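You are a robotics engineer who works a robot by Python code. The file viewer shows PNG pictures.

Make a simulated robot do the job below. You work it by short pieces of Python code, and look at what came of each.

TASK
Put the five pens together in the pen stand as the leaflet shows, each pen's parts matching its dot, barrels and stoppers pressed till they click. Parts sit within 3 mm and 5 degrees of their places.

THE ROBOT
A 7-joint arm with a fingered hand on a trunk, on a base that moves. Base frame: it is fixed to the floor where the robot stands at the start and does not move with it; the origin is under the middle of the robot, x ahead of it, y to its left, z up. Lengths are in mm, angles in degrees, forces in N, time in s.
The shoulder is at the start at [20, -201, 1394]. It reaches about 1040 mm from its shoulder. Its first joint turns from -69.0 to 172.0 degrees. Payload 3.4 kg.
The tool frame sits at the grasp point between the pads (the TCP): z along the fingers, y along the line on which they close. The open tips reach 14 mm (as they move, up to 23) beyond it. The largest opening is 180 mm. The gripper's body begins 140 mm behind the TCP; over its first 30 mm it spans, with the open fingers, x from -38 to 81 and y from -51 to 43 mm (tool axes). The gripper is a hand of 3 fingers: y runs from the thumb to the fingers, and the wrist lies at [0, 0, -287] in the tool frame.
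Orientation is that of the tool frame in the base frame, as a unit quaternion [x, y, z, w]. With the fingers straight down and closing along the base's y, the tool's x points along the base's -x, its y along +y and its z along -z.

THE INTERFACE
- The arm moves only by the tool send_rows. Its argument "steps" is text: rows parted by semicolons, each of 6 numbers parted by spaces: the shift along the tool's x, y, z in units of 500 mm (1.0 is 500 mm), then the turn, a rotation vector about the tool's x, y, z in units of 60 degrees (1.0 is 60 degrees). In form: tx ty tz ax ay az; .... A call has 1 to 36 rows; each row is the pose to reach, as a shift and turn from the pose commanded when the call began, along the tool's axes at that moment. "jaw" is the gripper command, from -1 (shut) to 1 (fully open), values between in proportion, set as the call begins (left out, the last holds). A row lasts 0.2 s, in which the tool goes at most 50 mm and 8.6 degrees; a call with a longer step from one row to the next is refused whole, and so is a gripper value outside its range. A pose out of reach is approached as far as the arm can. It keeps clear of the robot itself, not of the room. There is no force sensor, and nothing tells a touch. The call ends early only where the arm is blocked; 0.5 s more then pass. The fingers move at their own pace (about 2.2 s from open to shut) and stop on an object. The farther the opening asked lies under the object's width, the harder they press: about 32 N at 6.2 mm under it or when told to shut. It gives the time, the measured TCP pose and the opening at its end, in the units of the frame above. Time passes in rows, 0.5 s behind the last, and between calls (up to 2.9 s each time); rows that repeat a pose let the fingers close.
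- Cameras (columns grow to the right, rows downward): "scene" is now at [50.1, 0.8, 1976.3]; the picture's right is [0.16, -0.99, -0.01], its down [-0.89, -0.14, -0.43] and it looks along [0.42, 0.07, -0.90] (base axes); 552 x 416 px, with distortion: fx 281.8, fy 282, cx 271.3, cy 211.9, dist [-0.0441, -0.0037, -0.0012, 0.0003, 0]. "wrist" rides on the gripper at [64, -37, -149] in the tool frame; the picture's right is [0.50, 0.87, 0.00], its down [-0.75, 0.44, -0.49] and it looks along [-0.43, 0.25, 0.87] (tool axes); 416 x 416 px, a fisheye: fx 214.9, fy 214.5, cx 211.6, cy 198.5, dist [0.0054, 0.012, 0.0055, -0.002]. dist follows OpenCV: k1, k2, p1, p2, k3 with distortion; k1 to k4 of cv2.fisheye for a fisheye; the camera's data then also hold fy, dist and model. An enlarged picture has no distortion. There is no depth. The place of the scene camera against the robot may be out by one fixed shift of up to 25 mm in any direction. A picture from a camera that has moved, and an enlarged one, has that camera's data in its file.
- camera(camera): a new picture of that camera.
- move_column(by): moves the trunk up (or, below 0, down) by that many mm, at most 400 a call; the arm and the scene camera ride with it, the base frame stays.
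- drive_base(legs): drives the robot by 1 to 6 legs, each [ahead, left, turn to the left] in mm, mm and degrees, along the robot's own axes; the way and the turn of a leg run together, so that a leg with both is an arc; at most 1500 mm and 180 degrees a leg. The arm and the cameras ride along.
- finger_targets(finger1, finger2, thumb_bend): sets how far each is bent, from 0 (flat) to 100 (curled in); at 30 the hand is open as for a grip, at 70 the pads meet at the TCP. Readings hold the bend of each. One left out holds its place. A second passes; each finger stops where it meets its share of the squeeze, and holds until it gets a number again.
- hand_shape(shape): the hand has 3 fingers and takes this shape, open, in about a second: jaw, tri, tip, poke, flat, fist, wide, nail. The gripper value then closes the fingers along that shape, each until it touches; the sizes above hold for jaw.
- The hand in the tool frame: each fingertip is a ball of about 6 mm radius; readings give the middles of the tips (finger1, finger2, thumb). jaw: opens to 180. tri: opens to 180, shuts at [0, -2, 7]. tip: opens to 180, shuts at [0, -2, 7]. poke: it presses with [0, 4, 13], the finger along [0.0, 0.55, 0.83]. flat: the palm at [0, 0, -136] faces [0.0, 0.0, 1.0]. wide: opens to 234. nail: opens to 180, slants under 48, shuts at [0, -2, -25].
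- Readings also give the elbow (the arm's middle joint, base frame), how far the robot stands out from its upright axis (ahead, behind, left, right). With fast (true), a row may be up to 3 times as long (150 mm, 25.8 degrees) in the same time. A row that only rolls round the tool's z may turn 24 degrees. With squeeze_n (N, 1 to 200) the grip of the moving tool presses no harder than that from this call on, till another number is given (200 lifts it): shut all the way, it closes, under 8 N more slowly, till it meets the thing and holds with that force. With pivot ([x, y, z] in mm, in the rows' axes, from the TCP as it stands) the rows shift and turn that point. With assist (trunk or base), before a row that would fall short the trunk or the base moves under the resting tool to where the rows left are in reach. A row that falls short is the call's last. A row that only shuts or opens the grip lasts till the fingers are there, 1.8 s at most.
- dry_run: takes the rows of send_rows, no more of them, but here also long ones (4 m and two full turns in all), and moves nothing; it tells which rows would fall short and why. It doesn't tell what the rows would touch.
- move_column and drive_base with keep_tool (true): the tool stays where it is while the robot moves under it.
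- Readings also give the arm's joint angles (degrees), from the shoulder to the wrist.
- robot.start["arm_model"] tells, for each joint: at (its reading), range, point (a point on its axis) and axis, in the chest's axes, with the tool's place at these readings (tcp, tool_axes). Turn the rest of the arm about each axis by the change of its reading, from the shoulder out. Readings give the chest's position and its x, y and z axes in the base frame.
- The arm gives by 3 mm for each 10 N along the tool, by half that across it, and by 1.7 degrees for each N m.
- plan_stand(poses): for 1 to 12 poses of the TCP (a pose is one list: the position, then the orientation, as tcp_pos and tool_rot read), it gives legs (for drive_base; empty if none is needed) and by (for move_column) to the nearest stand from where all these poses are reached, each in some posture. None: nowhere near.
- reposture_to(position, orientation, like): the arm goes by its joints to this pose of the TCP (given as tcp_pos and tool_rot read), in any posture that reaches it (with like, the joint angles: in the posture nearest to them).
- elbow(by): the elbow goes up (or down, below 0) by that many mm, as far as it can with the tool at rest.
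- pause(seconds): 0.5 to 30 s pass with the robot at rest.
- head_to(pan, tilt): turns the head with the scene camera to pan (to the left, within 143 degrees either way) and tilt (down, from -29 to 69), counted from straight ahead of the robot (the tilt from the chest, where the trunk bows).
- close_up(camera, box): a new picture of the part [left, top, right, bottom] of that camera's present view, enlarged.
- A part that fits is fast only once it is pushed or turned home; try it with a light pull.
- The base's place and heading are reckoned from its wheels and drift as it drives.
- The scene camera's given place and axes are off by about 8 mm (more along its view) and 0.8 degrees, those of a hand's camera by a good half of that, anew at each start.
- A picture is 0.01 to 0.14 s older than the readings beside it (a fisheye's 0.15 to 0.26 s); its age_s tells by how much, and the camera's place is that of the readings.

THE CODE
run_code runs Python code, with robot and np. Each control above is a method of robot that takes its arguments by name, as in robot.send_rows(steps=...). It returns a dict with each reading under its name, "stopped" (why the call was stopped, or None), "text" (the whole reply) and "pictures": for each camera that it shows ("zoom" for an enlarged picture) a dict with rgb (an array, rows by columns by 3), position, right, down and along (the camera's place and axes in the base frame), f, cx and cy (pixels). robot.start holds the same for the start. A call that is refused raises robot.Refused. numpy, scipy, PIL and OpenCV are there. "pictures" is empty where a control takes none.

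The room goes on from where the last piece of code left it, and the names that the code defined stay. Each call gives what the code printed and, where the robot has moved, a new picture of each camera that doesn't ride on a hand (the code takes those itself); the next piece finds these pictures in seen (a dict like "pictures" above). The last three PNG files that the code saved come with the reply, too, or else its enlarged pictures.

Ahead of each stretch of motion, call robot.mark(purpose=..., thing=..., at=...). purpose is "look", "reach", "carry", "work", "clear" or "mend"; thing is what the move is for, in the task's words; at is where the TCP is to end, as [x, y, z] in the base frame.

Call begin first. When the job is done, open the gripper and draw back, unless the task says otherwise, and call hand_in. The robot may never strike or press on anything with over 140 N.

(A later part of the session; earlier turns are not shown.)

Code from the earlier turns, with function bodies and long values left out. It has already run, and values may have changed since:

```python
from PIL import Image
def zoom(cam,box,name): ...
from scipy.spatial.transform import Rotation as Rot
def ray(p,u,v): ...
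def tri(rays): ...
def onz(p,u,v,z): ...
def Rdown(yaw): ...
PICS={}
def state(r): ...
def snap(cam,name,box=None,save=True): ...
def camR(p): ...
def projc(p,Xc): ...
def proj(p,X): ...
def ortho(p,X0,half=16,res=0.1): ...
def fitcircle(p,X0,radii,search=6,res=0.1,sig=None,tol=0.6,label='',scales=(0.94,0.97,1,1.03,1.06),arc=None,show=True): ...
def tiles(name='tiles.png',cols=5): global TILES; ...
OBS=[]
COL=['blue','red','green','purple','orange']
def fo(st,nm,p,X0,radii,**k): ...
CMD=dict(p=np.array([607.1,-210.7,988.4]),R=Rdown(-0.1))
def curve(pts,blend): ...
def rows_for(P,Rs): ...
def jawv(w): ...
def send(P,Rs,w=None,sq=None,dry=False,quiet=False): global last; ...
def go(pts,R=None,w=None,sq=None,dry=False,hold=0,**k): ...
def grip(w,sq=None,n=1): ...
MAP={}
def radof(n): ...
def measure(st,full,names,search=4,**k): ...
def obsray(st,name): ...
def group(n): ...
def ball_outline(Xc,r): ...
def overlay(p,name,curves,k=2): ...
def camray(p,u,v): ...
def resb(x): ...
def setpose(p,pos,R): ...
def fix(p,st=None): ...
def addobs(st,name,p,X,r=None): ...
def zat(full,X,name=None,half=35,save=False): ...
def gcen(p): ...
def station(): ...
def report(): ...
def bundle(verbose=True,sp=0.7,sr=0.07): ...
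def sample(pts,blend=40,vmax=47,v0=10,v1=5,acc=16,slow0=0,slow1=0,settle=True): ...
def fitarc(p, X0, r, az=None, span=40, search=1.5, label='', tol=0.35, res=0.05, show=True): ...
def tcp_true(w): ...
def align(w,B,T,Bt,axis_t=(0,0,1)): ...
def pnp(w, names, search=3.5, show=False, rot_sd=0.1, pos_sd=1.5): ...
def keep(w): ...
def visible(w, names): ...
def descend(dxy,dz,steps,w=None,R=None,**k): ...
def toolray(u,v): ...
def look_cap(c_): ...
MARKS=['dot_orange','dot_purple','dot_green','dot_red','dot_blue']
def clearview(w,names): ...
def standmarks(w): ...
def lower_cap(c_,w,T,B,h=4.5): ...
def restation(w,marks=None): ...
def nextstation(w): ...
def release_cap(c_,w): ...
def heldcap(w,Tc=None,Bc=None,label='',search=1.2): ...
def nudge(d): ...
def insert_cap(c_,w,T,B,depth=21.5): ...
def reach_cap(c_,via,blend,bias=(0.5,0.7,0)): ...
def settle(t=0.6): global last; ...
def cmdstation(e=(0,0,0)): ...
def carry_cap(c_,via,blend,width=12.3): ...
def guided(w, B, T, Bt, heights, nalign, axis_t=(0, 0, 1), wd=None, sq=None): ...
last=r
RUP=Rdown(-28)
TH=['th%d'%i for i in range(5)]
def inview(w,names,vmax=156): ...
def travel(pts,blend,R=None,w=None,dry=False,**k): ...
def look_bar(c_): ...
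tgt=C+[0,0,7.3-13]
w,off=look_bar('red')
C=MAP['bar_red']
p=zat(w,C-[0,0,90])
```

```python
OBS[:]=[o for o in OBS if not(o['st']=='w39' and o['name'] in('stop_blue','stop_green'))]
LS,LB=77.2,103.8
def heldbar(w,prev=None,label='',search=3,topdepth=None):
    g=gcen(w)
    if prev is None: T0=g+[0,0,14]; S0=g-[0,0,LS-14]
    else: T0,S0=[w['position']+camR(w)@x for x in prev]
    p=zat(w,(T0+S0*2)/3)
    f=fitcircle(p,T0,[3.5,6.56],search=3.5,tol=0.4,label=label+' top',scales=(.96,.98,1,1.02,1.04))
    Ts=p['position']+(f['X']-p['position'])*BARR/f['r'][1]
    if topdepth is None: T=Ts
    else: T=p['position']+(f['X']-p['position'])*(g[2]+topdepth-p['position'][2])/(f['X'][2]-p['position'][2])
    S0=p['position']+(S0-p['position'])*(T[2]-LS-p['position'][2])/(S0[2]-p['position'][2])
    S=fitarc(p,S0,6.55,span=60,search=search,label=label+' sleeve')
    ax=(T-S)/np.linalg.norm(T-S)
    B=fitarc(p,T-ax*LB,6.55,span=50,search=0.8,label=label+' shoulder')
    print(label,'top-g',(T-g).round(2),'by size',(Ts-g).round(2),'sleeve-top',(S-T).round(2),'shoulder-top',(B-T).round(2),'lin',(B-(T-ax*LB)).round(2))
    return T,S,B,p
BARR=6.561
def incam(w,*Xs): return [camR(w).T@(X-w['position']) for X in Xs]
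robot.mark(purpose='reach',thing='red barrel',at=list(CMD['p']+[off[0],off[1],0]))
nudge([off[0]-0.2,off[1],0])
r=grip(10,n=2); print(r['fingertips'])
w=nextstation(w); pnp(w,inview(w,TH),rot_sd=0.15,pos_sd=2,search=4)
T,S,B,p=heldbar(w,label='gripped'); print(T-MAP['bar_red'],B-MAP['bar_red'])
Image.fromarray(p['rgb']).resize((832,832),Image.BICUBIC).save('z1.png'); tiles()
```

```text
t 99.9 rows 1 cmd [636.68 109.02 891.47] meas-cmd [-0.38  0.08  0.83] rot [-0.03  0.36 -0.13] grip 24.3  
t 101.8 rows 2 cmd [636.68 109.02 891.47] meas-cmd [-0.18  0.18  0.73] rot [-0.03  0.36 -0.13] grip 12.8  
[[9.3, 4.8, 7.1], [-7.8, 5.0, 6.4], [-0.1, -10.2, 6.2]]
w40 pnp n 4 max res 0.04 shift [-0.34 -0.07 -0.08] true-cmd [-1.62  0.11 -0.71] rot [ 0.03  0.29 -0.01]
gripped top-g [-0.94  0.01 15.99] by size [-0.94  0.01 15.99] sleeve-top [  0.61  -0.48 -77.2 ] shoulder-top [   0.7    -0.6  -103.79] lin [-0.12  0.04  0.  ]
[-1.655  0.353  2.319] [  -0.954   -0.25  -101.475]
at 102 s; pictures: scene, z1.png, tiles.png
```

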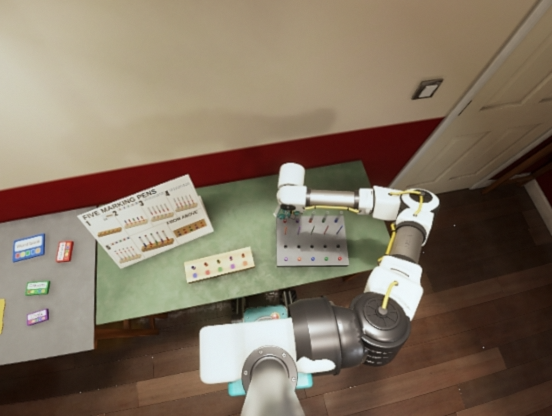

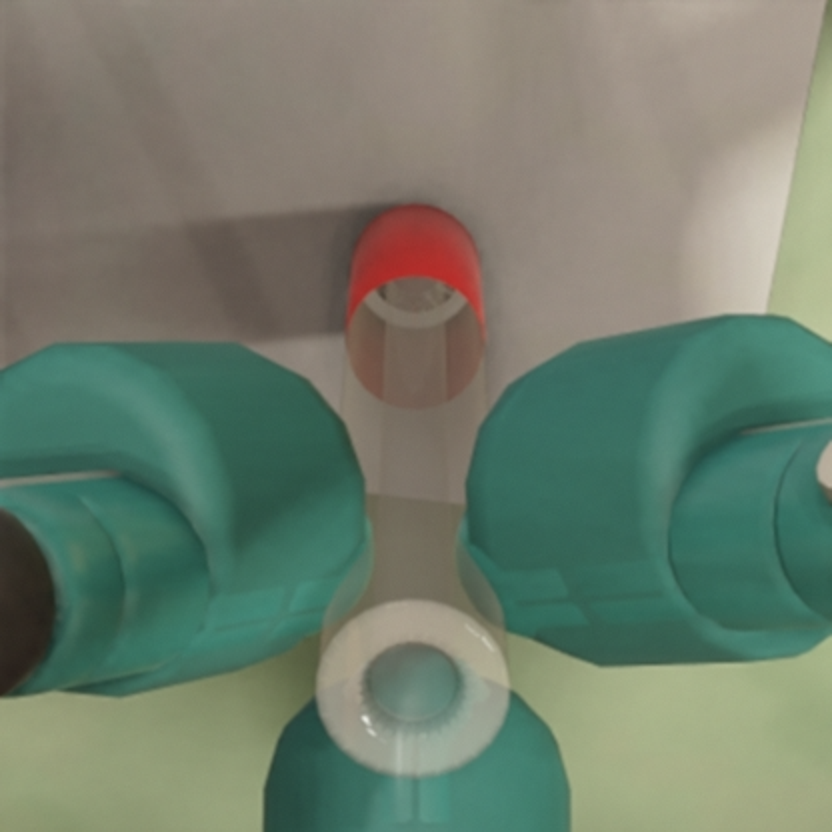

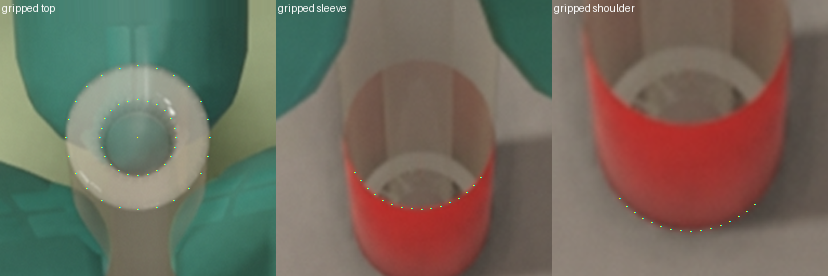

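```python
prev=incam(w,T,S); H=MAP['hole_red']; CAPH=18.3
tgt=H+[0,0,CAPH+36]+(tcp_true(w)-B)+[1.0,0,0.5]
robot.mark(purpose='carry',thing='red barrel',at=list(tgt-[0,0,36]))
p0=CMD['p']
travel([p0+[0,0,75],(610,380,965),tgt+[0,0,22],tgt],[35,120,20],slow0=25,v0=8); settle(0.5); print(last['fingertips'])
w=cmdstation(); pnp(w,inview(w,MARKS),rot_sd=0.15,pos_sd=2,search=4)
T,S,B,p=heldbar(w,prev,label='hover'); print(B-H)
zat(w,B,'z1',save=True); tiles()
Image.fromarray(w['rgb']).resize((832,832),Image.BICUBIC).save('w.png')
```

```text
t 106.1 rows 20 cmd [477.14 453.38 944.65] meas-cmd [0.46 1.22 2.05] rot [ 0.25  0.06 -0.02] grip 12.6  
[[9.5, 4.0, 7.2], [-7.8, 5.0, 6.4], [-0.1, -10.2, 6.2]]
w41 pnp n 5 max res 0.11 shift [-0.48  0.34  0.26] true-cmd [-0.52  0.35  0.24] rot [ 0.21  0.03 -0.03]
hover top-g [-1.87 -0.25 17.39] by size [-1.87 -0.25 17.39] sleeve-top [  1.45  -0.77 -77.2 ] shoulder-top [   1.79   -1.07 -103.78] lin [-0.16 -0.04  0.  ]
[ 0.668 -0.362 56.458]
at 107 s; pictures: scene, z1.png, tiles.png, w.png
```

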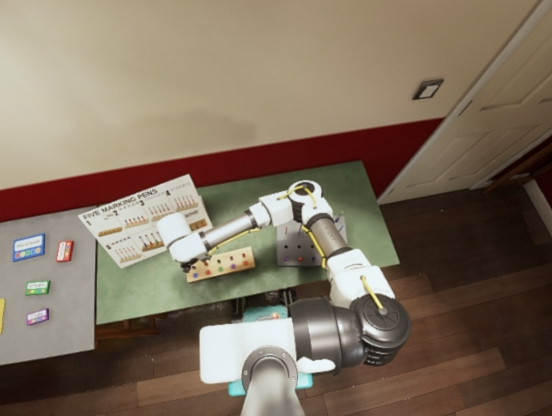

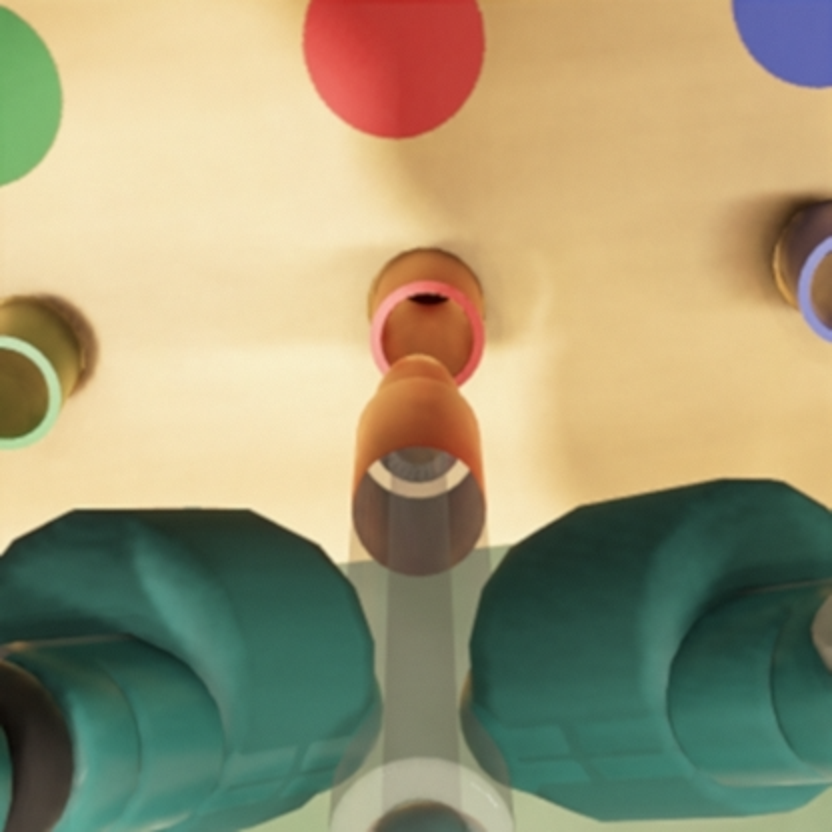

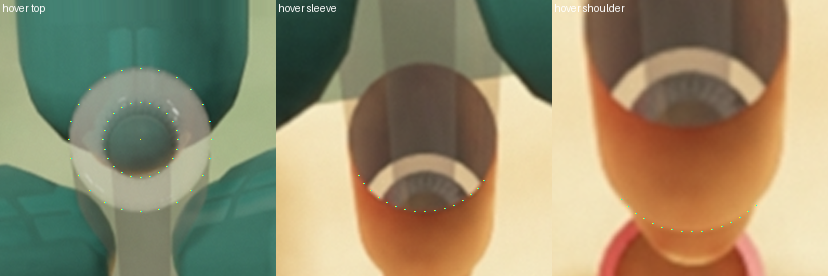

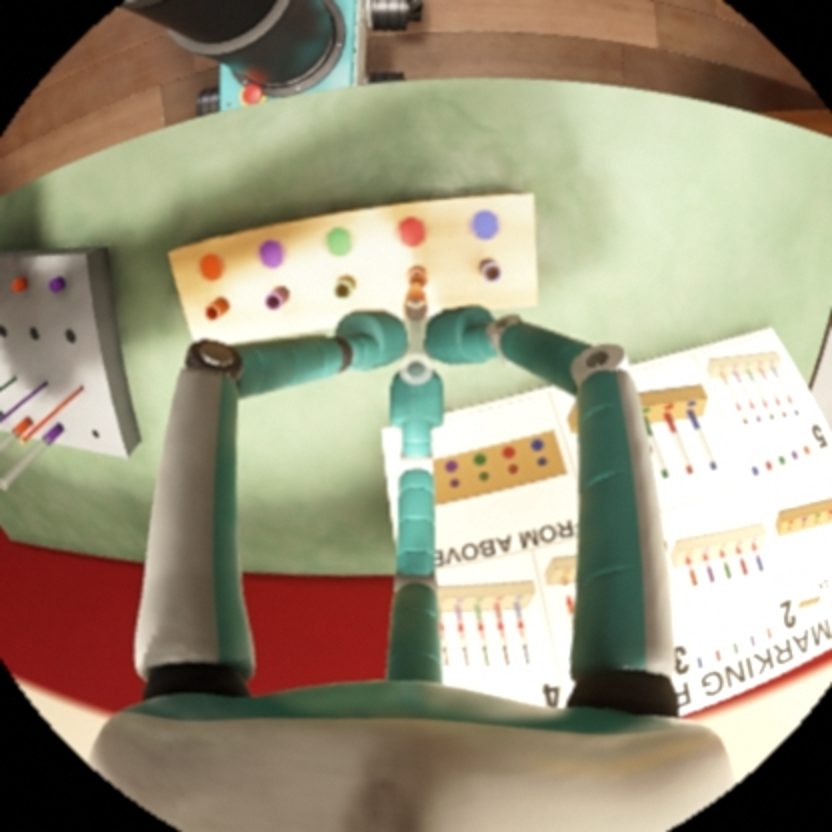

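```python
def captop(w,c_,search=1.5):
    X=MAP['hole_'+c_]+[0,0,CAPH]; p=zat(w,X)
    f=fitcircle(p,X,[5.55,7.0],search=search,tol=0.35,scales=(1,),label='cap '+c_); print('cap',c_,(f['X']-X).round(2),f['r'],f['n']); return f['X']
K=captop(w,'red')
prev=incam(w,T,S); Bt=(K+H+[0,0,CAPH])/2
robot.mark(purpose='work',thing='red barrel',at=list(CMD['p']-[0,0,43]))
h0=(B-Bt)[2]; print(h0)
guided(w,B,T,Bt,[h0-2,h0-6,h0-11,22,16,10,5,2,0,-2,-4,-5,-5],3)
def check_bar(w0,c_,prev,label):
    w=nextstation(w0); pnp(w,inview(w,MARKS),rot_sd=0.15,pos_sd=4,search=4)
    T,S,B,p=heldbar(w,prev,label=label); K=MAP['hole_'+c_]+[0,0,CAPH]
    print('shoulder-cap',(B-K).round(2),'top-cap',(T-K).round(2),'grip',last['fingertips'])
    zat(w,K+[0,0,10],'z1',save=True); tiles()
    return w,T,S,B
w,T,S,B=check_bar(w,'red',prev,'pressed')
```

```text
cap red [-0.36  0.41  0.  ] [5.623 6.947] 214
38.157515352935434
t 109.2 rows 13 cmd [477.91 452.98 901.48] meas-cmd [1.49 3.52 7.52] rot [ 0.49  0.04 -0.02] grip 12.5  
w42 pnp n 5 max res 0.09 shift [0.51 2.16 5.77] true-cmd [0.02 2.44 6.02] rot [ 0.31  0.09 -0.02]
pressed top-g [-1.01 -0.42 17.66] by size [-1.01 -0.42 17.66] sleeve-top [ -0.76  -1.   -77.2 ] shoulder-top [  -1.15   -1.35 -103.79] lin [-0.12  0.    0.  ]
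shoulder-cap [-0.23  0.98  1.04] top-cap [  0.91   2.33 104.83] grip [[9.4, 3.4, 6.0], [-7.8, 5.0, 6.4], [-0.1, -10.2, 6.2]]
at 109 s; pictures: scene, z1.png, tiles.png
```

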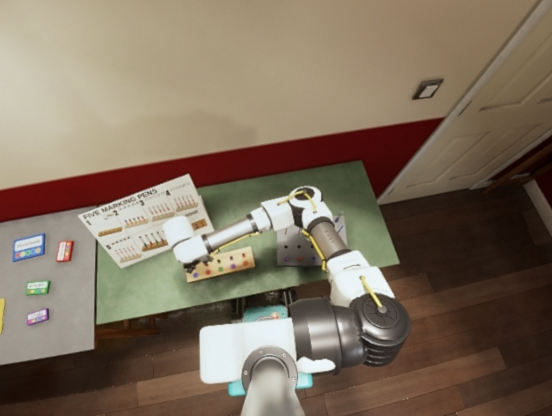

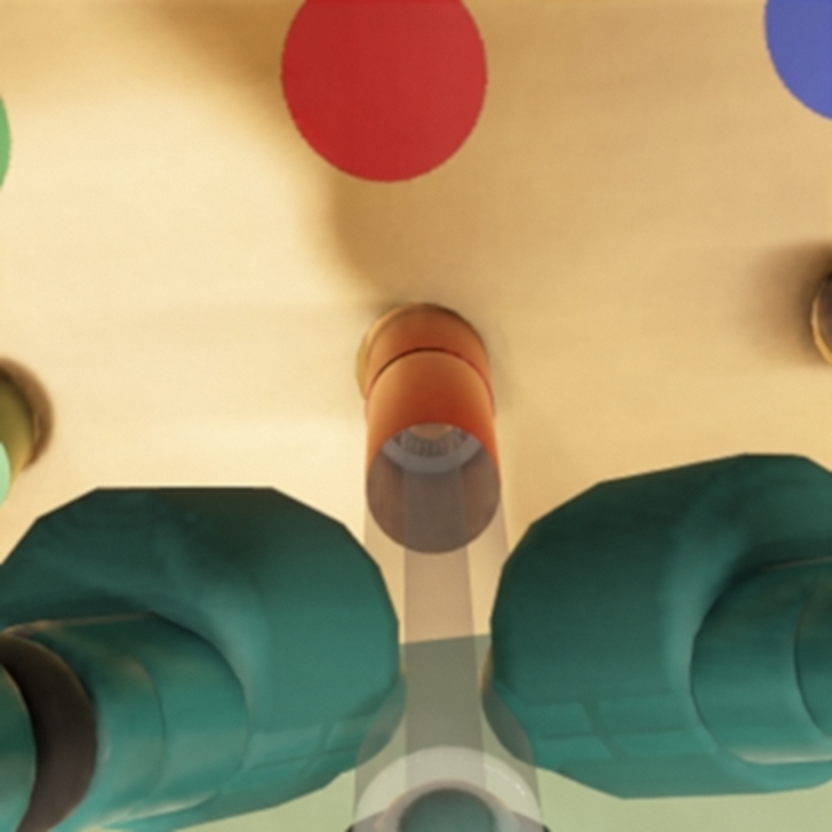

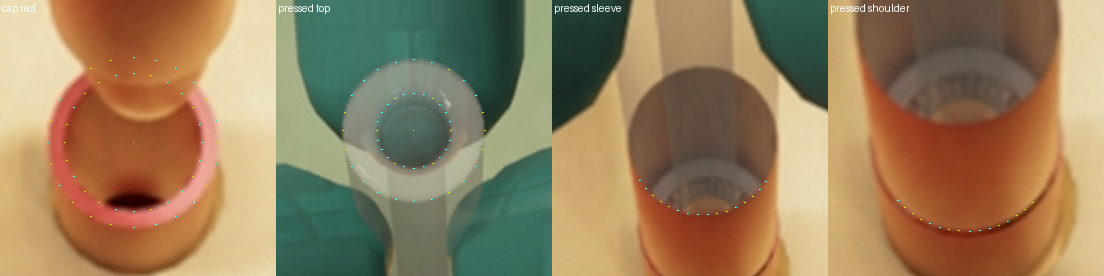

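```python
prev=incam(w,T,S)
robot.mark(purpose='work',thing='red barrel',at=list(CMD['p']+[0,0,13]))
p0=CMD['p'].copy(); send([p0+[0,0,z] for z in (3,7,11,12.8,13)],[CMD['R']]*5)
w=cmdstation(); w,T,S,B=check_bar(w,'red',prev,'pulled')
```

```text
t 110.7 rows 5 cmd [477.91 452.98 914.48] meas-cmd [0.69 0.22 0.12] rot [ 0.13  0.02 -0.13] grip 12.2  
w44 pnp n 5 max res 0.09 shift [-0.69  0.46  0.13] true-cmd [-0.7   0.41  0.12] rot [ 0.12  0.15 -0.03]
pulled top-g [-1.13 -0.84 16.24] by size [-1.13 -0.84 16.24] sleeve-top [ -0.54   0.37 -77.2 ] shoulder-top [  -0.85    0.52 -103.8 ] lin [-0.12  0.02  0.  ]
shoulder-cap [-0.79  0.37  6.71] top-cap [  0.07  -0.15 110.5 ] grip [[9.4, 3.4, 6.0], [-7.8, 5.0, 6.4], [0.3, -12.0, 5.1]]
at 111 s; pictures: scene, z1.png, tiles.png
```

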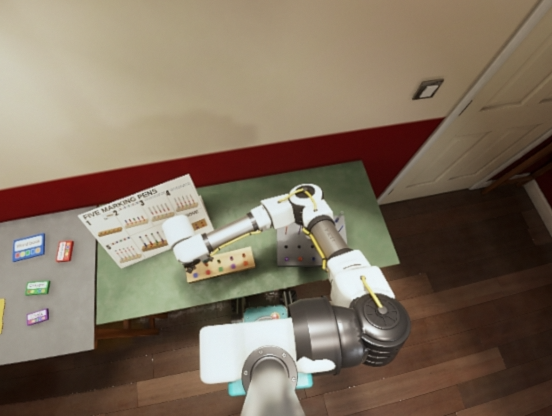

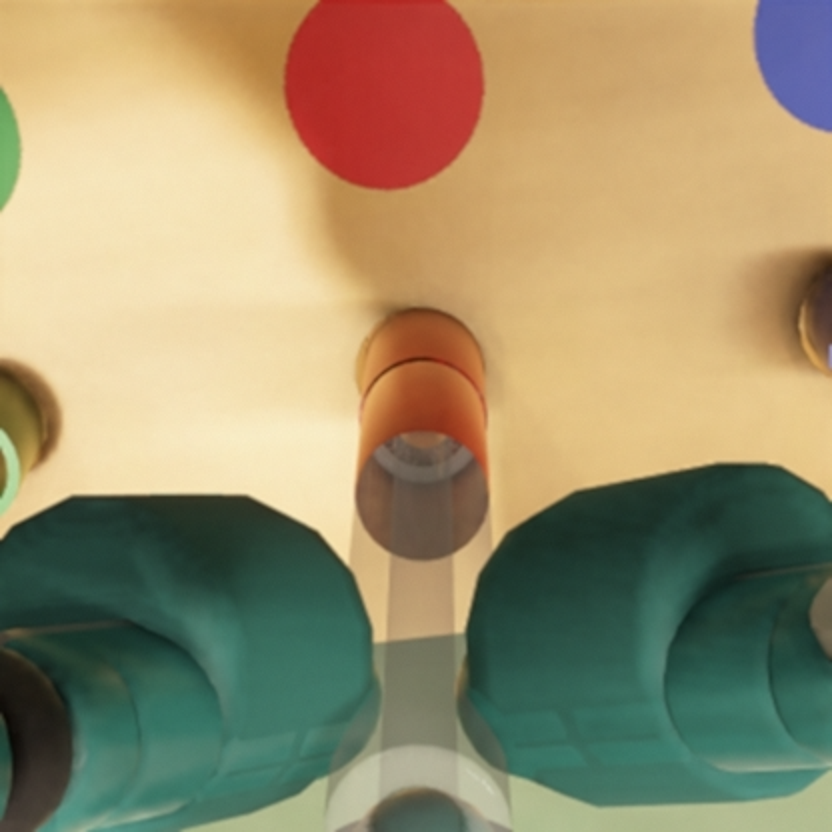

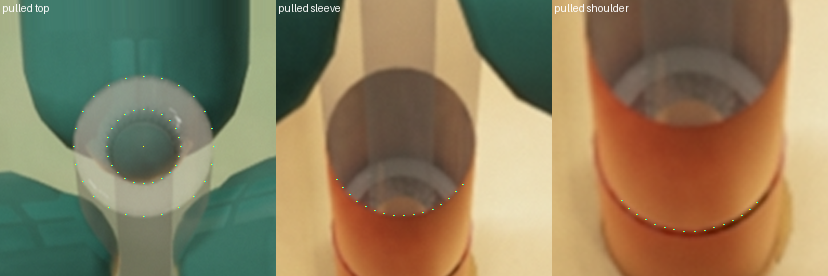

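```python
def setdown(c_,w,B,thing):
    K=MAP['hole_'+c_]+[0,0,CAPH]; dz=(B-K)[2]-0.8; p0=CMD['p'].copy()
    robot.mark(purpose='carry',thing=thing,at=list(p0-[0,0,dz]))
    send([p0-[0,0,dz*u] for u in (0.35,0.8,1)],[CMD['R']]*3)
    robot.mark(purpose='clear',thing=thing,at=list(CMD['p']))
    grip(24,n=2)
def standing(c_,w0):
    w=nextstation(w0); pnp(w,inview(w,MARKS),rot_sd=0.15,pos_sd=2,search=4)
    K=MAP['hole_'+c_]+[0,0,CAPH]; p=zat(w,K+[0,0,70],'z2',save=True)
    f=fitcircle(p,K+[0,0,105],[3.5,6.56],search=3.5,tol=0.4,label='top',scales=(.98,1,1.02)); Ts=p['position']+(f['X']-p['position'])*BARR/f['r'][1]
    S=fitarc(p,K+[0,0,105-LS],6.55,span=60,search=1.5,label='sleeve')
    print('standing: top',(f['X']-K).round(2),'by size',(Ts-K).round(2),'sleeve',(S-K).round(2)); return w
setdown('red',w,B,'red barrel'); w=standing('red',w)
TRAYOFF=np.array([-1.2,0.1,-0.5])
def reach_bar(c_,via,blend):
    C=MAP['bar_'+c_]; tgt=C+[0,0,7.3-13]-TRAYOFF
    robot.mark(purpose='reach',thing=c_+' barrel',at=list(tgt))
    p0=CMD['p']
    travel([p0+[0,0,62]]+via+[tgt+[0,0,65],tgt],blend,R=RUP,slow0=14)
    return look_bar(c_)
tiles('t2.png')
w,off=reach_bar('purple',[],[30,40])
```

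```text
t 111.6 rows 3 cmd [477.91 452.98 908.57] meas-cmd [-0.21  1.72  1.53] rot [ 0.27  0.1  -0.13] grip 12.3  
t 113.0 rows 2 cmd [477.91 452.98 908.57] meas-cmd [-0.21  1.72  1.13] rot [ 0.16  0.13 -0.13] grip 25.4  
w45 pnp n 5 max res 0.08 shift [-0.68  0.91  0.21] true-cmd [-1.36  0.94  0.33] rot [ 0.04  0.16 -0.04]
standing: top [ -1.3    0.81 105.  ] by size [ -0.01   0.85 102.15] sleeve [-1.    0.66 27.8 ]
t 117.2 rows 20 cmd [631.74  52.8  891.93] meas-cmd [0.56 1.3  1.47] rot [ 0.31  0.28 -0.02] grip 25.5  
w46 pnp n 5 max res 0.05 shift [-0.83  0.21  1.42] true-cmd [-0.88  0.39  1.4 ] rot [0.3  0.16 0.01]
top-g [-0.28 -0.57 11.1 ] top-map [ 0.02 -0.25  0.  ] [3.487 6.532] 234 0.02573945697737976
at 117 s; pictures: scene, t2.png, z1.png, tiles.png
```

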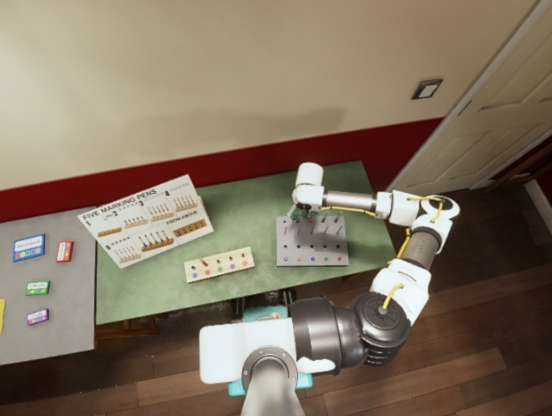

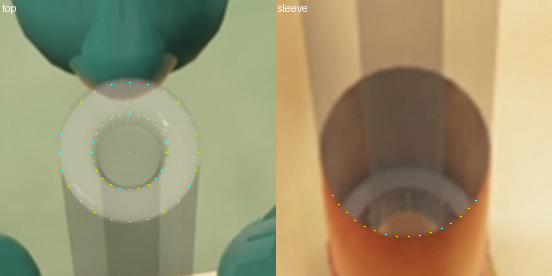

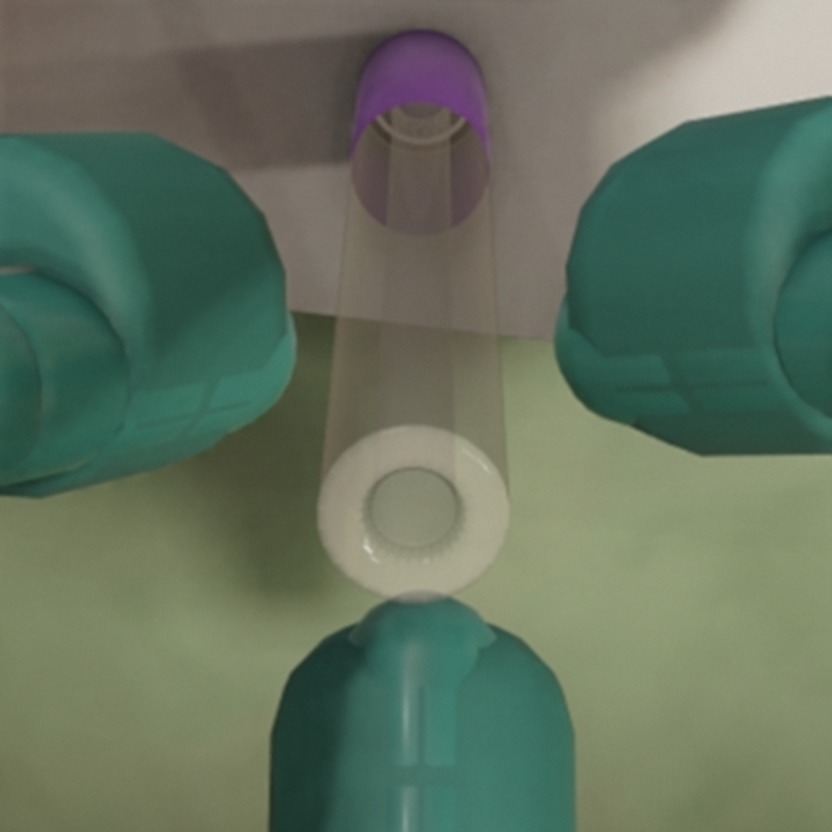

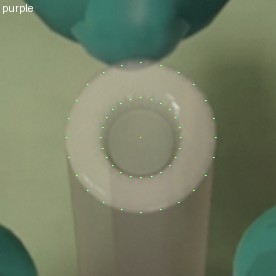

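```python
snap('scene','a1',[180,235,272,290]);
def carry_bar(c_,w,via,blend):
    H=MAP['hole_'+c_]
    robot.mark(purpose='reach',thing=c_+' barrel',at=list(CMD['p']))
    r=grip(10,n=2); print(r['fingertips'])
    w=nextstation(w); pnp(w,inview(w,TH),rot_sd=0.15,pos_sd=2,search=4)
    T,S,B,p=heldbar(w,label='gripped'); prev=incam(w,T,S)
    assert abs((T-gcen(w))[2]-14)<5 and np.linalg.norm((S-T)[:2])<5
    tgt=H+[0,0,CAPH+33]+(tcp_true(w)-B)+[0.3,-0.3,0]
    robot.mark(purpose='carry',thing=c_+' barrel',at=list(tgt-[0,0,33]))
    p0=CMD['p']
    travel([p0+[0,0,75]]+via+[tgt+[0,0,22],tgt],blend,slow0=25,v0=8); settle(0.5); print(last['fingertips'])
    w=cmdstation(); pnp(w,inview(w,MARKS),rot_sd=0.15,pos_sd=2,search=4)
    T,S,B,p=heldbar(w,prev,label='hover'); print('shoulder-cap',B-H-[0,0,CAPH])
    K=captop(w,c_)
    zat(w,B,'z1',save=True); tiles()
    return w,T,S,B,K
H=MAP['hole_purple']
w,T,S,B,K=carry_bar('purple',w,[(640,200,967),(570,345,967)],[35,80,60,20])
```

```text
t 118.8 rows 2 cmd [631.74  52.8  891.93] meas-cmd [0.56 1.3  0.97] rot [ 0.31  0.28 -0.02] grip 15.0  
[[7.9, 6.2, 5.8], [-7.1, 4.9, 4.5], [0.4, -10.0, 5.5]]
w47 pnp n 5 max res 0.05 shift [ 0.12 -0.43 -1.7 ] true-cmd [-0.71  0.15 -0.27] rot [0.34 0.12 0.  ]
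gripped top-g [-0.78  0.56 15.56] by size [-0.78  0.56 15.56] sleeve-top [  0.33  -0.77 -77.2 ] shoulder-top [   0.26   -1.01 -103.79] lin [-0.18  0.02  0.  ]
t 123.2 rows 19 cmd [492.31 350.24 941.58] meas-cmd [0.59 1.56 0.82] rot [ 0.31  0.28 -0.02] grip 15.0  
[[9.5, 5.2, 6.1], [-6.8, 4.7, 6.1], [0.4, -10.0, 5.5]]
w48 pnp n 5 max res 0.07 shift [ 0.09  0.83 -0.3 ] true-cmd [ 0.11  0.87 -0.3 ] rot [ 0.26  0.16 -0.01]
hover top-g [-2.02  0.3  16.26] by size [-2.02  0.3  16.26] sleeve-top [  1.7   -1.12 -77.2 ] shoulder-top [   2.06   -1.47 -103.76] lin [-0.22  0.04  0.  ]
shoulder-cap [ 0.966 -0.151 33.442]
cap purple [ 0.2  -0.51  0.  ] [5.584 6.945] 209
at 124 s; pictures: scene, a1.png, z1.png, tiles.png
```

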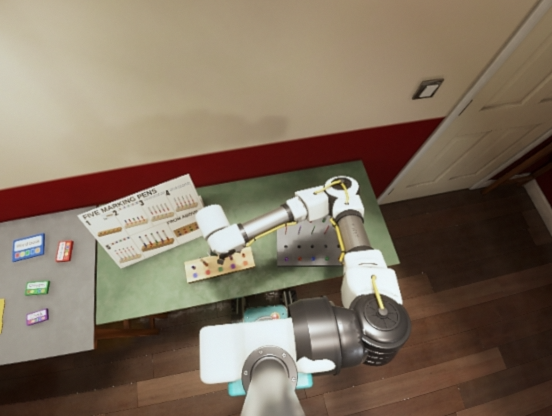

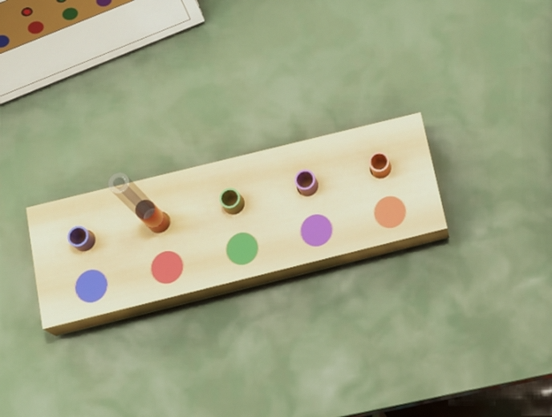

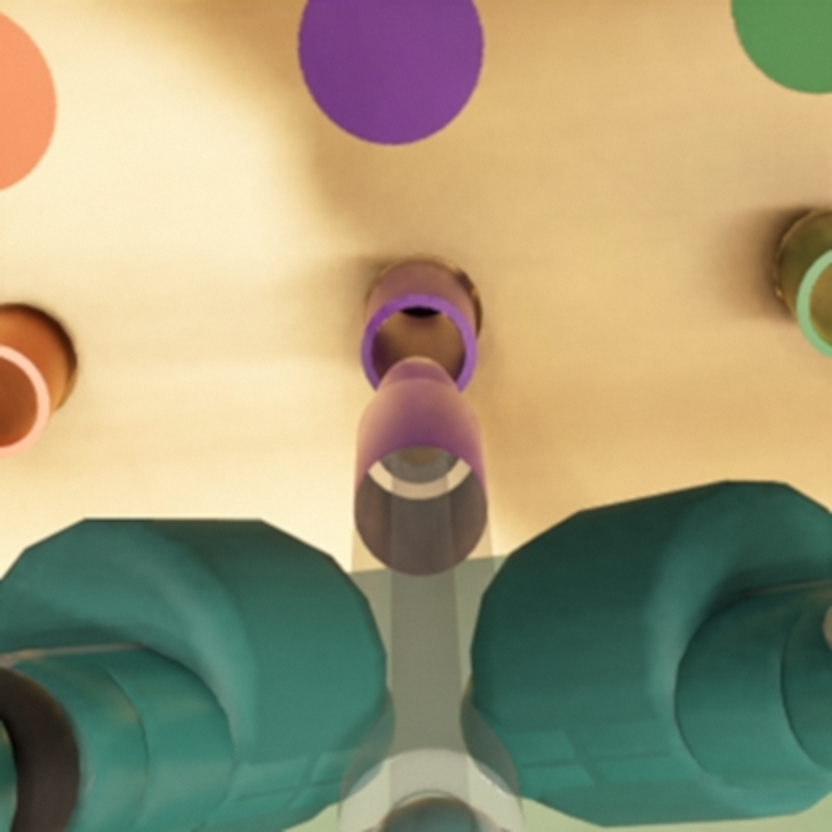

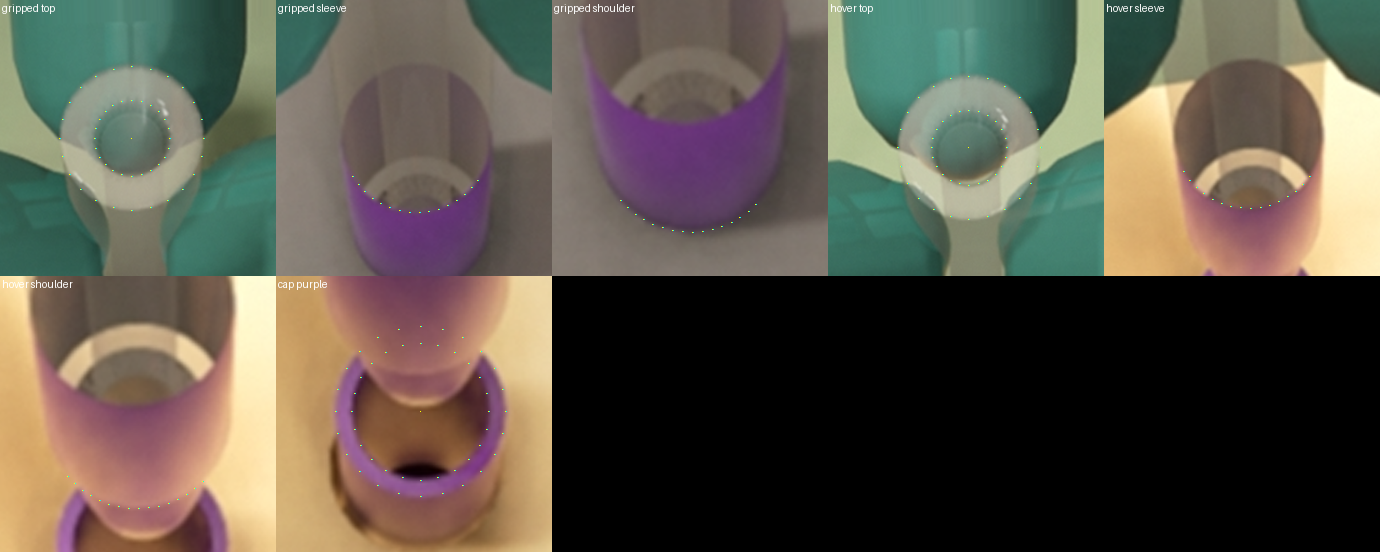

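```python
def pentop(w,c_,z=103.3,rad=(3.5,6.56),search=3.5):
    K=MAP['hole_'+c_]+[0,0,CAPH]; X=K+[0,0,z]; p=zat(w,X)
    f=fitcircle(p,X,list(rad),search=search,tol=0.4,label='top '+c_,scales=(.98,1,1.02)); return f
def press_bar(c_,w,T,S,B,K,over=6.0):
    H=MAP['hole_'+c_]; prev=incam(w,T,S); Bt=(K+H+[0,0,CAPH])/2
    robot.mark(purpose='work',thing=c_+' barrel',at=list(CMD['p']-[0,0,(B-Bt)[2]]))
    h0=(B-Bt)[2]
    guided(w,B,T,Bt,[h0-1.5,h0-4.5,h0-8.5,19.5,14,8.5,4,1,-1.5,-4,-over+0.3,-over],3)
    w,T,S,B=check_bar(w,c_,prev,'pressed'); give=(tcp_true(w)-CMD['p'])[2]
    prev=incam(w,T,S); p0=CMD['p'].copy(); up=give+6.5
    robot.mark(purpose='work',thing=c_+' barrel',at=list(p0+[0,0,up]))
    send([p0+[0,0,up*u] for u in (0.25,0.6,0.88,0.99,1)],[CMD['R']]*5)
    pz=PICS['z1']; Image.fromarray(pz['rgb']).resize((832,832),Image.BICUBIC).save('z2.png')
    w=cmdstation(); w,T,S,B=check_bar(w,c_,prev,'pulled')
    return w,T,S,B
u,v=proj(w,MAP['hole_red']+[0,0,CAPH+103])[0]; print(u,v)
zat(w,MAP['hole_red']+[0,0,30],'a1',save=True)
w,T,S,B=press_bar('purple',w,T,S,B,K)
Image.fromarray(np.hstack([np.array(Image.open('a1.png')),np.array(Image.open('z2.png'))])).save('a2.png')
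```

```text
315.30641978270427 159.5811313442017
t 126.7 rows 12 cmd [493.33 348.8  902.12] meas-cmd [0.77 4.5  6.98] rot [ 0.41 -0.03 -0.02] grip 15.4  
  weak dot_blue 49 0.132
w49 pnp n 4 max res 0.04 shift [-0.2   1.53  6.45] true-cmd [-0.1   2.49  6.15] rot [0.23 0.04 0.05]
pressed top-g [-1.45 -0.51 17.02] by size [-1.45 -0.51 17.02] sleeve-top [ -0.12  -0.18 -77.2 ] shoulder-top [  -0.36   -0.24 -103.8 ] lin [-0.2  0.   0. ]
shoulder-cap [-0.2   0.54  1.16] top-cap [  0.16   0.78 104.96] grip [[9.1, 5.1, 4.9], [-6.8, 4.7, 6.1], [-1.2, -10.8, 4.4]]
t 128.4 rows 5 cmd [493.33 348.8  914.78] meas-cmd [0.57 1.6  0.82] rot [ 0.11  0.17 -0.02] grip 15.5  
w51 pnp n 5 max res 0.07 shift [-0.98  0.44  0.1 ] true-cmd [-1.03  0.57  0.08] rot [0.12 0.13 0.06]
pulled top-g [-1.3  -0.68 15.8 ] by size [-1.3  -0.68 15.8 ] sleeve-top [  0.06   0.89 -77.2 ] shoulder-top [  -0.08    1.25 -103.79] lin [-0.16  0.06  0.  ]
shoulder-cap [-0.7  -0.07  6.53] top-cap [ -0.62  -1.32 110.32] grip [[9.1, 5.1, 4.9], [-6.8, 4.7, 6.1], [-1.2, -10.8, 4.4]]
at 128 s; pictures: scene, z1.png, tiles.png, a2.png
```

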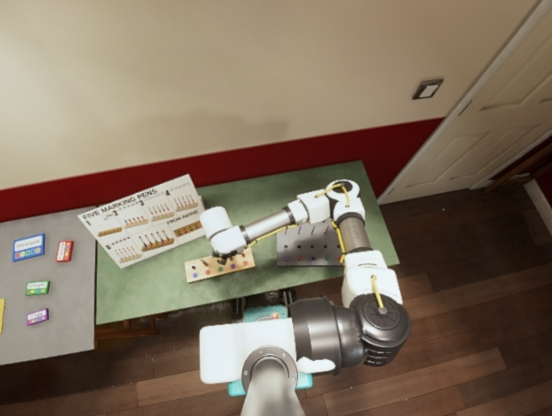

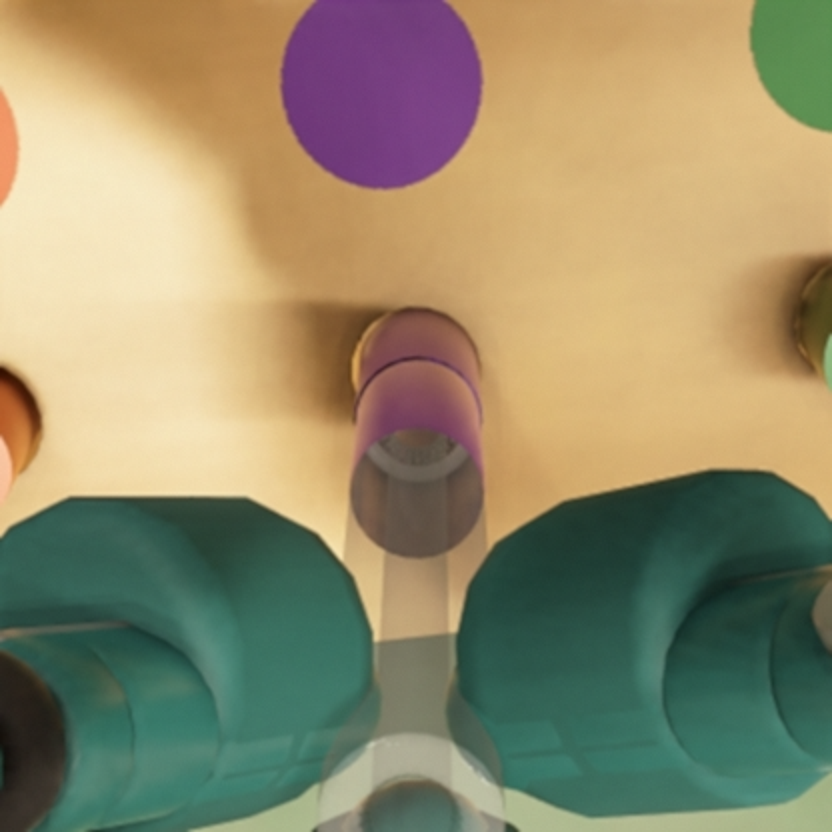

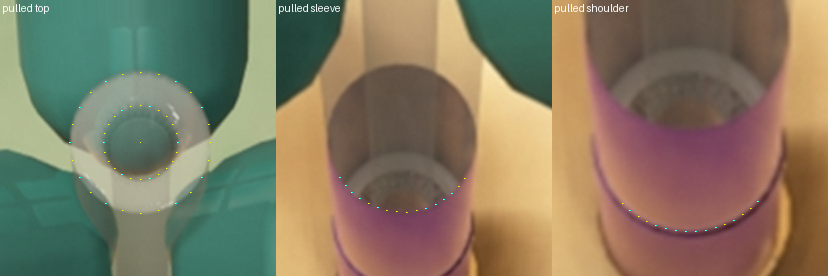

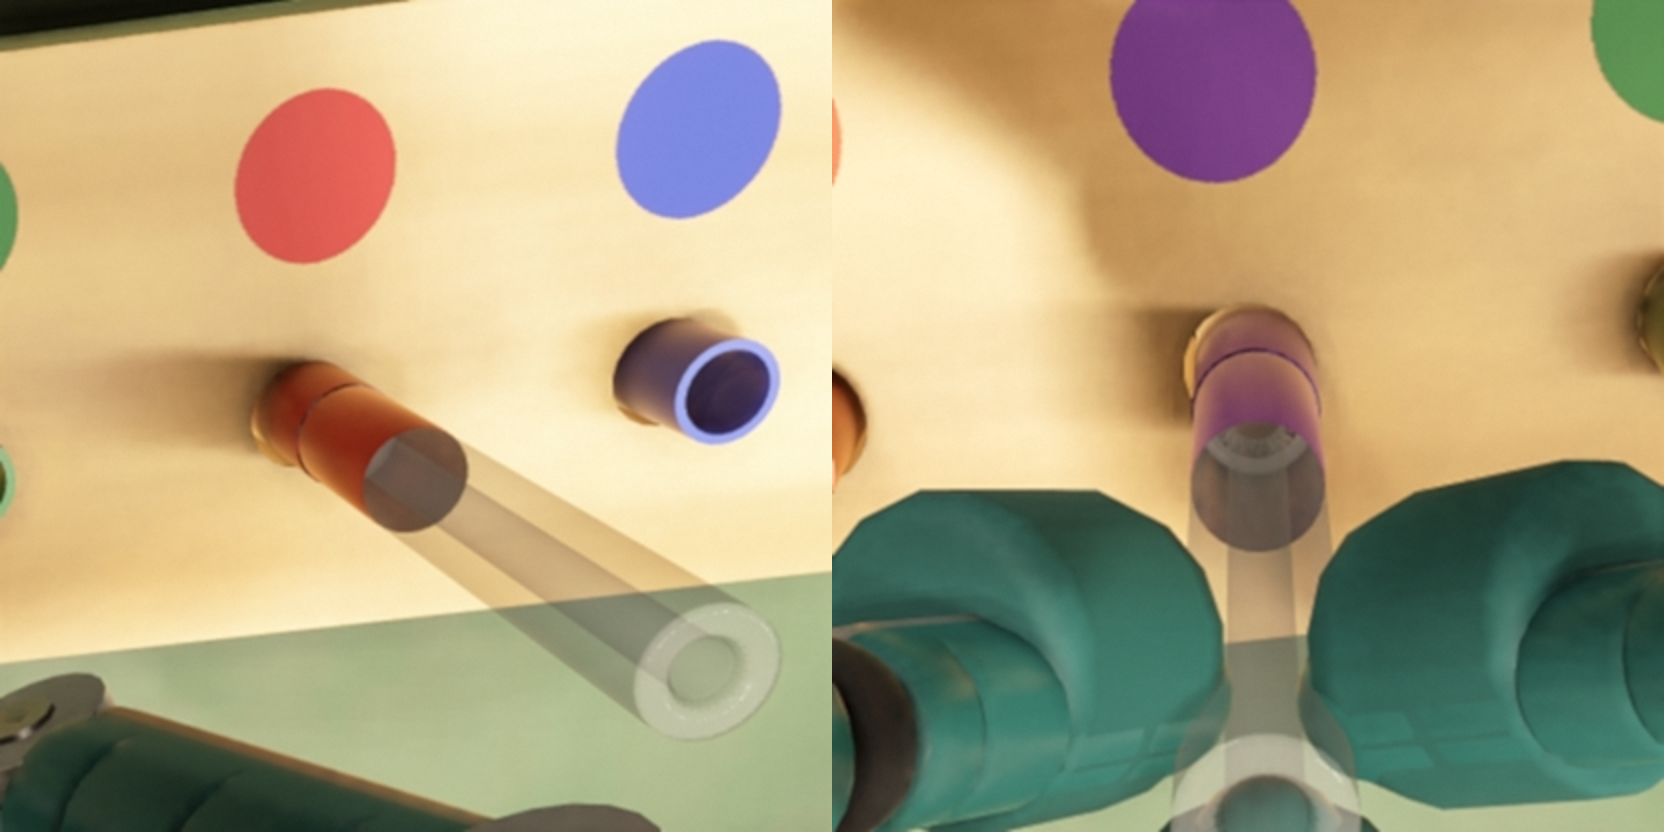

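```python
K=MAP['hole_red']+[0,0,CAPH]; pa=PICS['a1']
f=fitcircle(pa,K+[0,0,103.3],[3.5,6.56],search=3,tol=0.4,show=False); o,dd=pa['position'],f['X']-pa['position']; dd=dd/np.linalg.norm(dd)
d1=np.array([-0.01+1.3,0.04,-2.85]); d1/=np.linalg.norm(d1)
X,res=tri([(o,dd),(K+[-1.3,0.81,105],d1)]); print('red top',X-K,res,f['r'])
setdown('purple',w,B,'purple barrel'); w=standing('purple',w); tiles('t2.png')
w,off=reach_bar('orange',[],[30,40])
```

```text
red top [ -0.642   0.83  103.54 ] [0.0023329846562483276, 0.002332984656160005] [3.557 6.516]
t 129.6 rows 3 cmd [493.33 348.8  909.05] meas-cmd [-0.83  1.2   1.65] rot [ 0.11  0.17 -0.02] grip 15.1  
t 131.2 rows 2 cmd [493.33 348.8  909.05] meas-cmd [-0.23  2.1   0.15] rot [ 0.11  0.17 -0.02] grip 24.6  
w52 pnp n 5 max res 0.05 shift [ 0.26 -0.04 -0.16] true-cmd [-0.76  0.64 -0.08] rot [0.14 0.14 0.05]
standing: top [ -0.07   0.3  105.  ] by size [  0.96   0.36 102.75] sleeve [ 0.2   0.48 27.8 ]
t 135.5 rows 19 cmd [626.88  -3.11 891.93] meas-cmd [-0.98  1.61 -0.43] rot [ 0.25  0.06 -0.02] grip 24.6  
w53 pnp n 5 max res 0.07 shift [-0.87  0.39 -1.26] true-cmd [-0.9   0.39 -1.27] rot [0.06 0.06 0.05]
top-g [-0.37 -0.34 13.77] top-map [-0.08 -0.05  0.  ] [3.489 6.516] 236 0.026465069558234335
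at 135 s; pictures: scene, t2.png, z1.png, tiles.png
```

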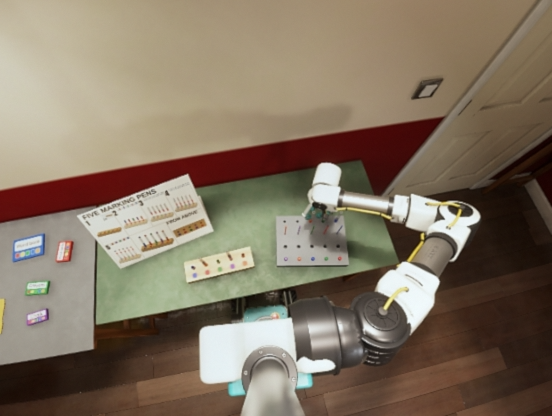

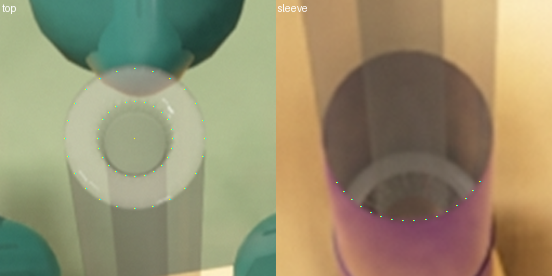

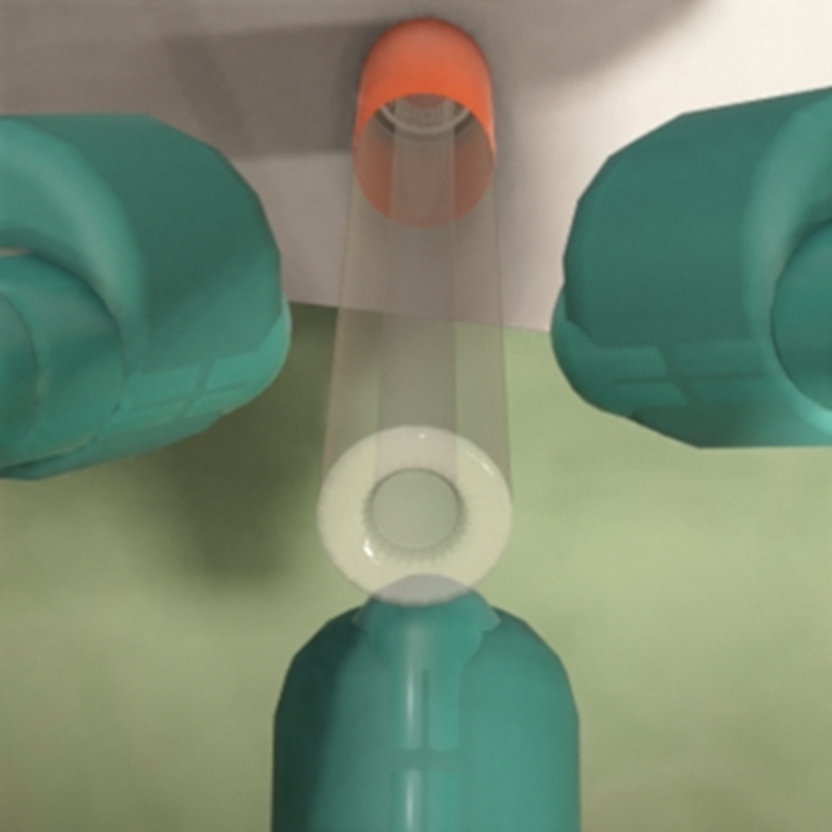

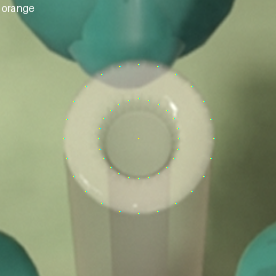

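```python
PENH=103.55
w,T,S,B,K=carry_bar('orange',w,[(645,190,967)],[35,80,20])
```

```text
t 137.1 rows 2 cmd [626.88  -3.11 891.93] meas-cmd [-0.68  1.81 -0.73] rot [ 0.25  0.06 -0.02] grip 14.2  
[[7.4, 5.4, 5.6], [-9.6, 6.6, 6.1], [-0.2, -8.9, 4.8]]
w54 pnp n 5 max res 0.08 shift [-0.51  0.16 -0.48] true-cmd [-1.41  0.67 -1.76] rot [0.13 0.02 0.05]
gripped top-g [ 1.84 -0.1  16.28] by size [ 1.84 -0.1  16.28] sleeve-top [ -1.31  -0.67 -77.2 ] shoulder-top [  -1.88   -0.78 -103.78] lin [-0.12  0.12  0.  ]
t 141.2 rows 19 cmd [499.58 299.35 940.84] meas-cmd [0.12 1.65 0.66] rot [ 0.14  0.08 -0.02] grip 14.3  
[[7.4, 5.4, 5.6], [-9.0, 5.0, 6.3], [-0.2, -8.9, 4.8]]
w55 pnp n 5 max res 0.05 shift [-0.68  0.69  0.48] true-cmd [-0.7   0.58  0.47] rot [-0.01  0.09  0.07]
hover top-g [ 2.41 -0.31 15.95] by size [ 2.41 -0.31 15.95] sleeve-top [ -2.33  -1.31 -77.2 ] shoulder-top [  -3.29   -1.65 -103.74] lin [-0.16  0.1   0.  ]
shoulder-cap [-1.244 -0.809 33.182]
cap orange [ 0.11 -0.6   0.  ] [5.726 6.907] 178
at 142 s; pictures: scene, z1.png, tiles.png
```

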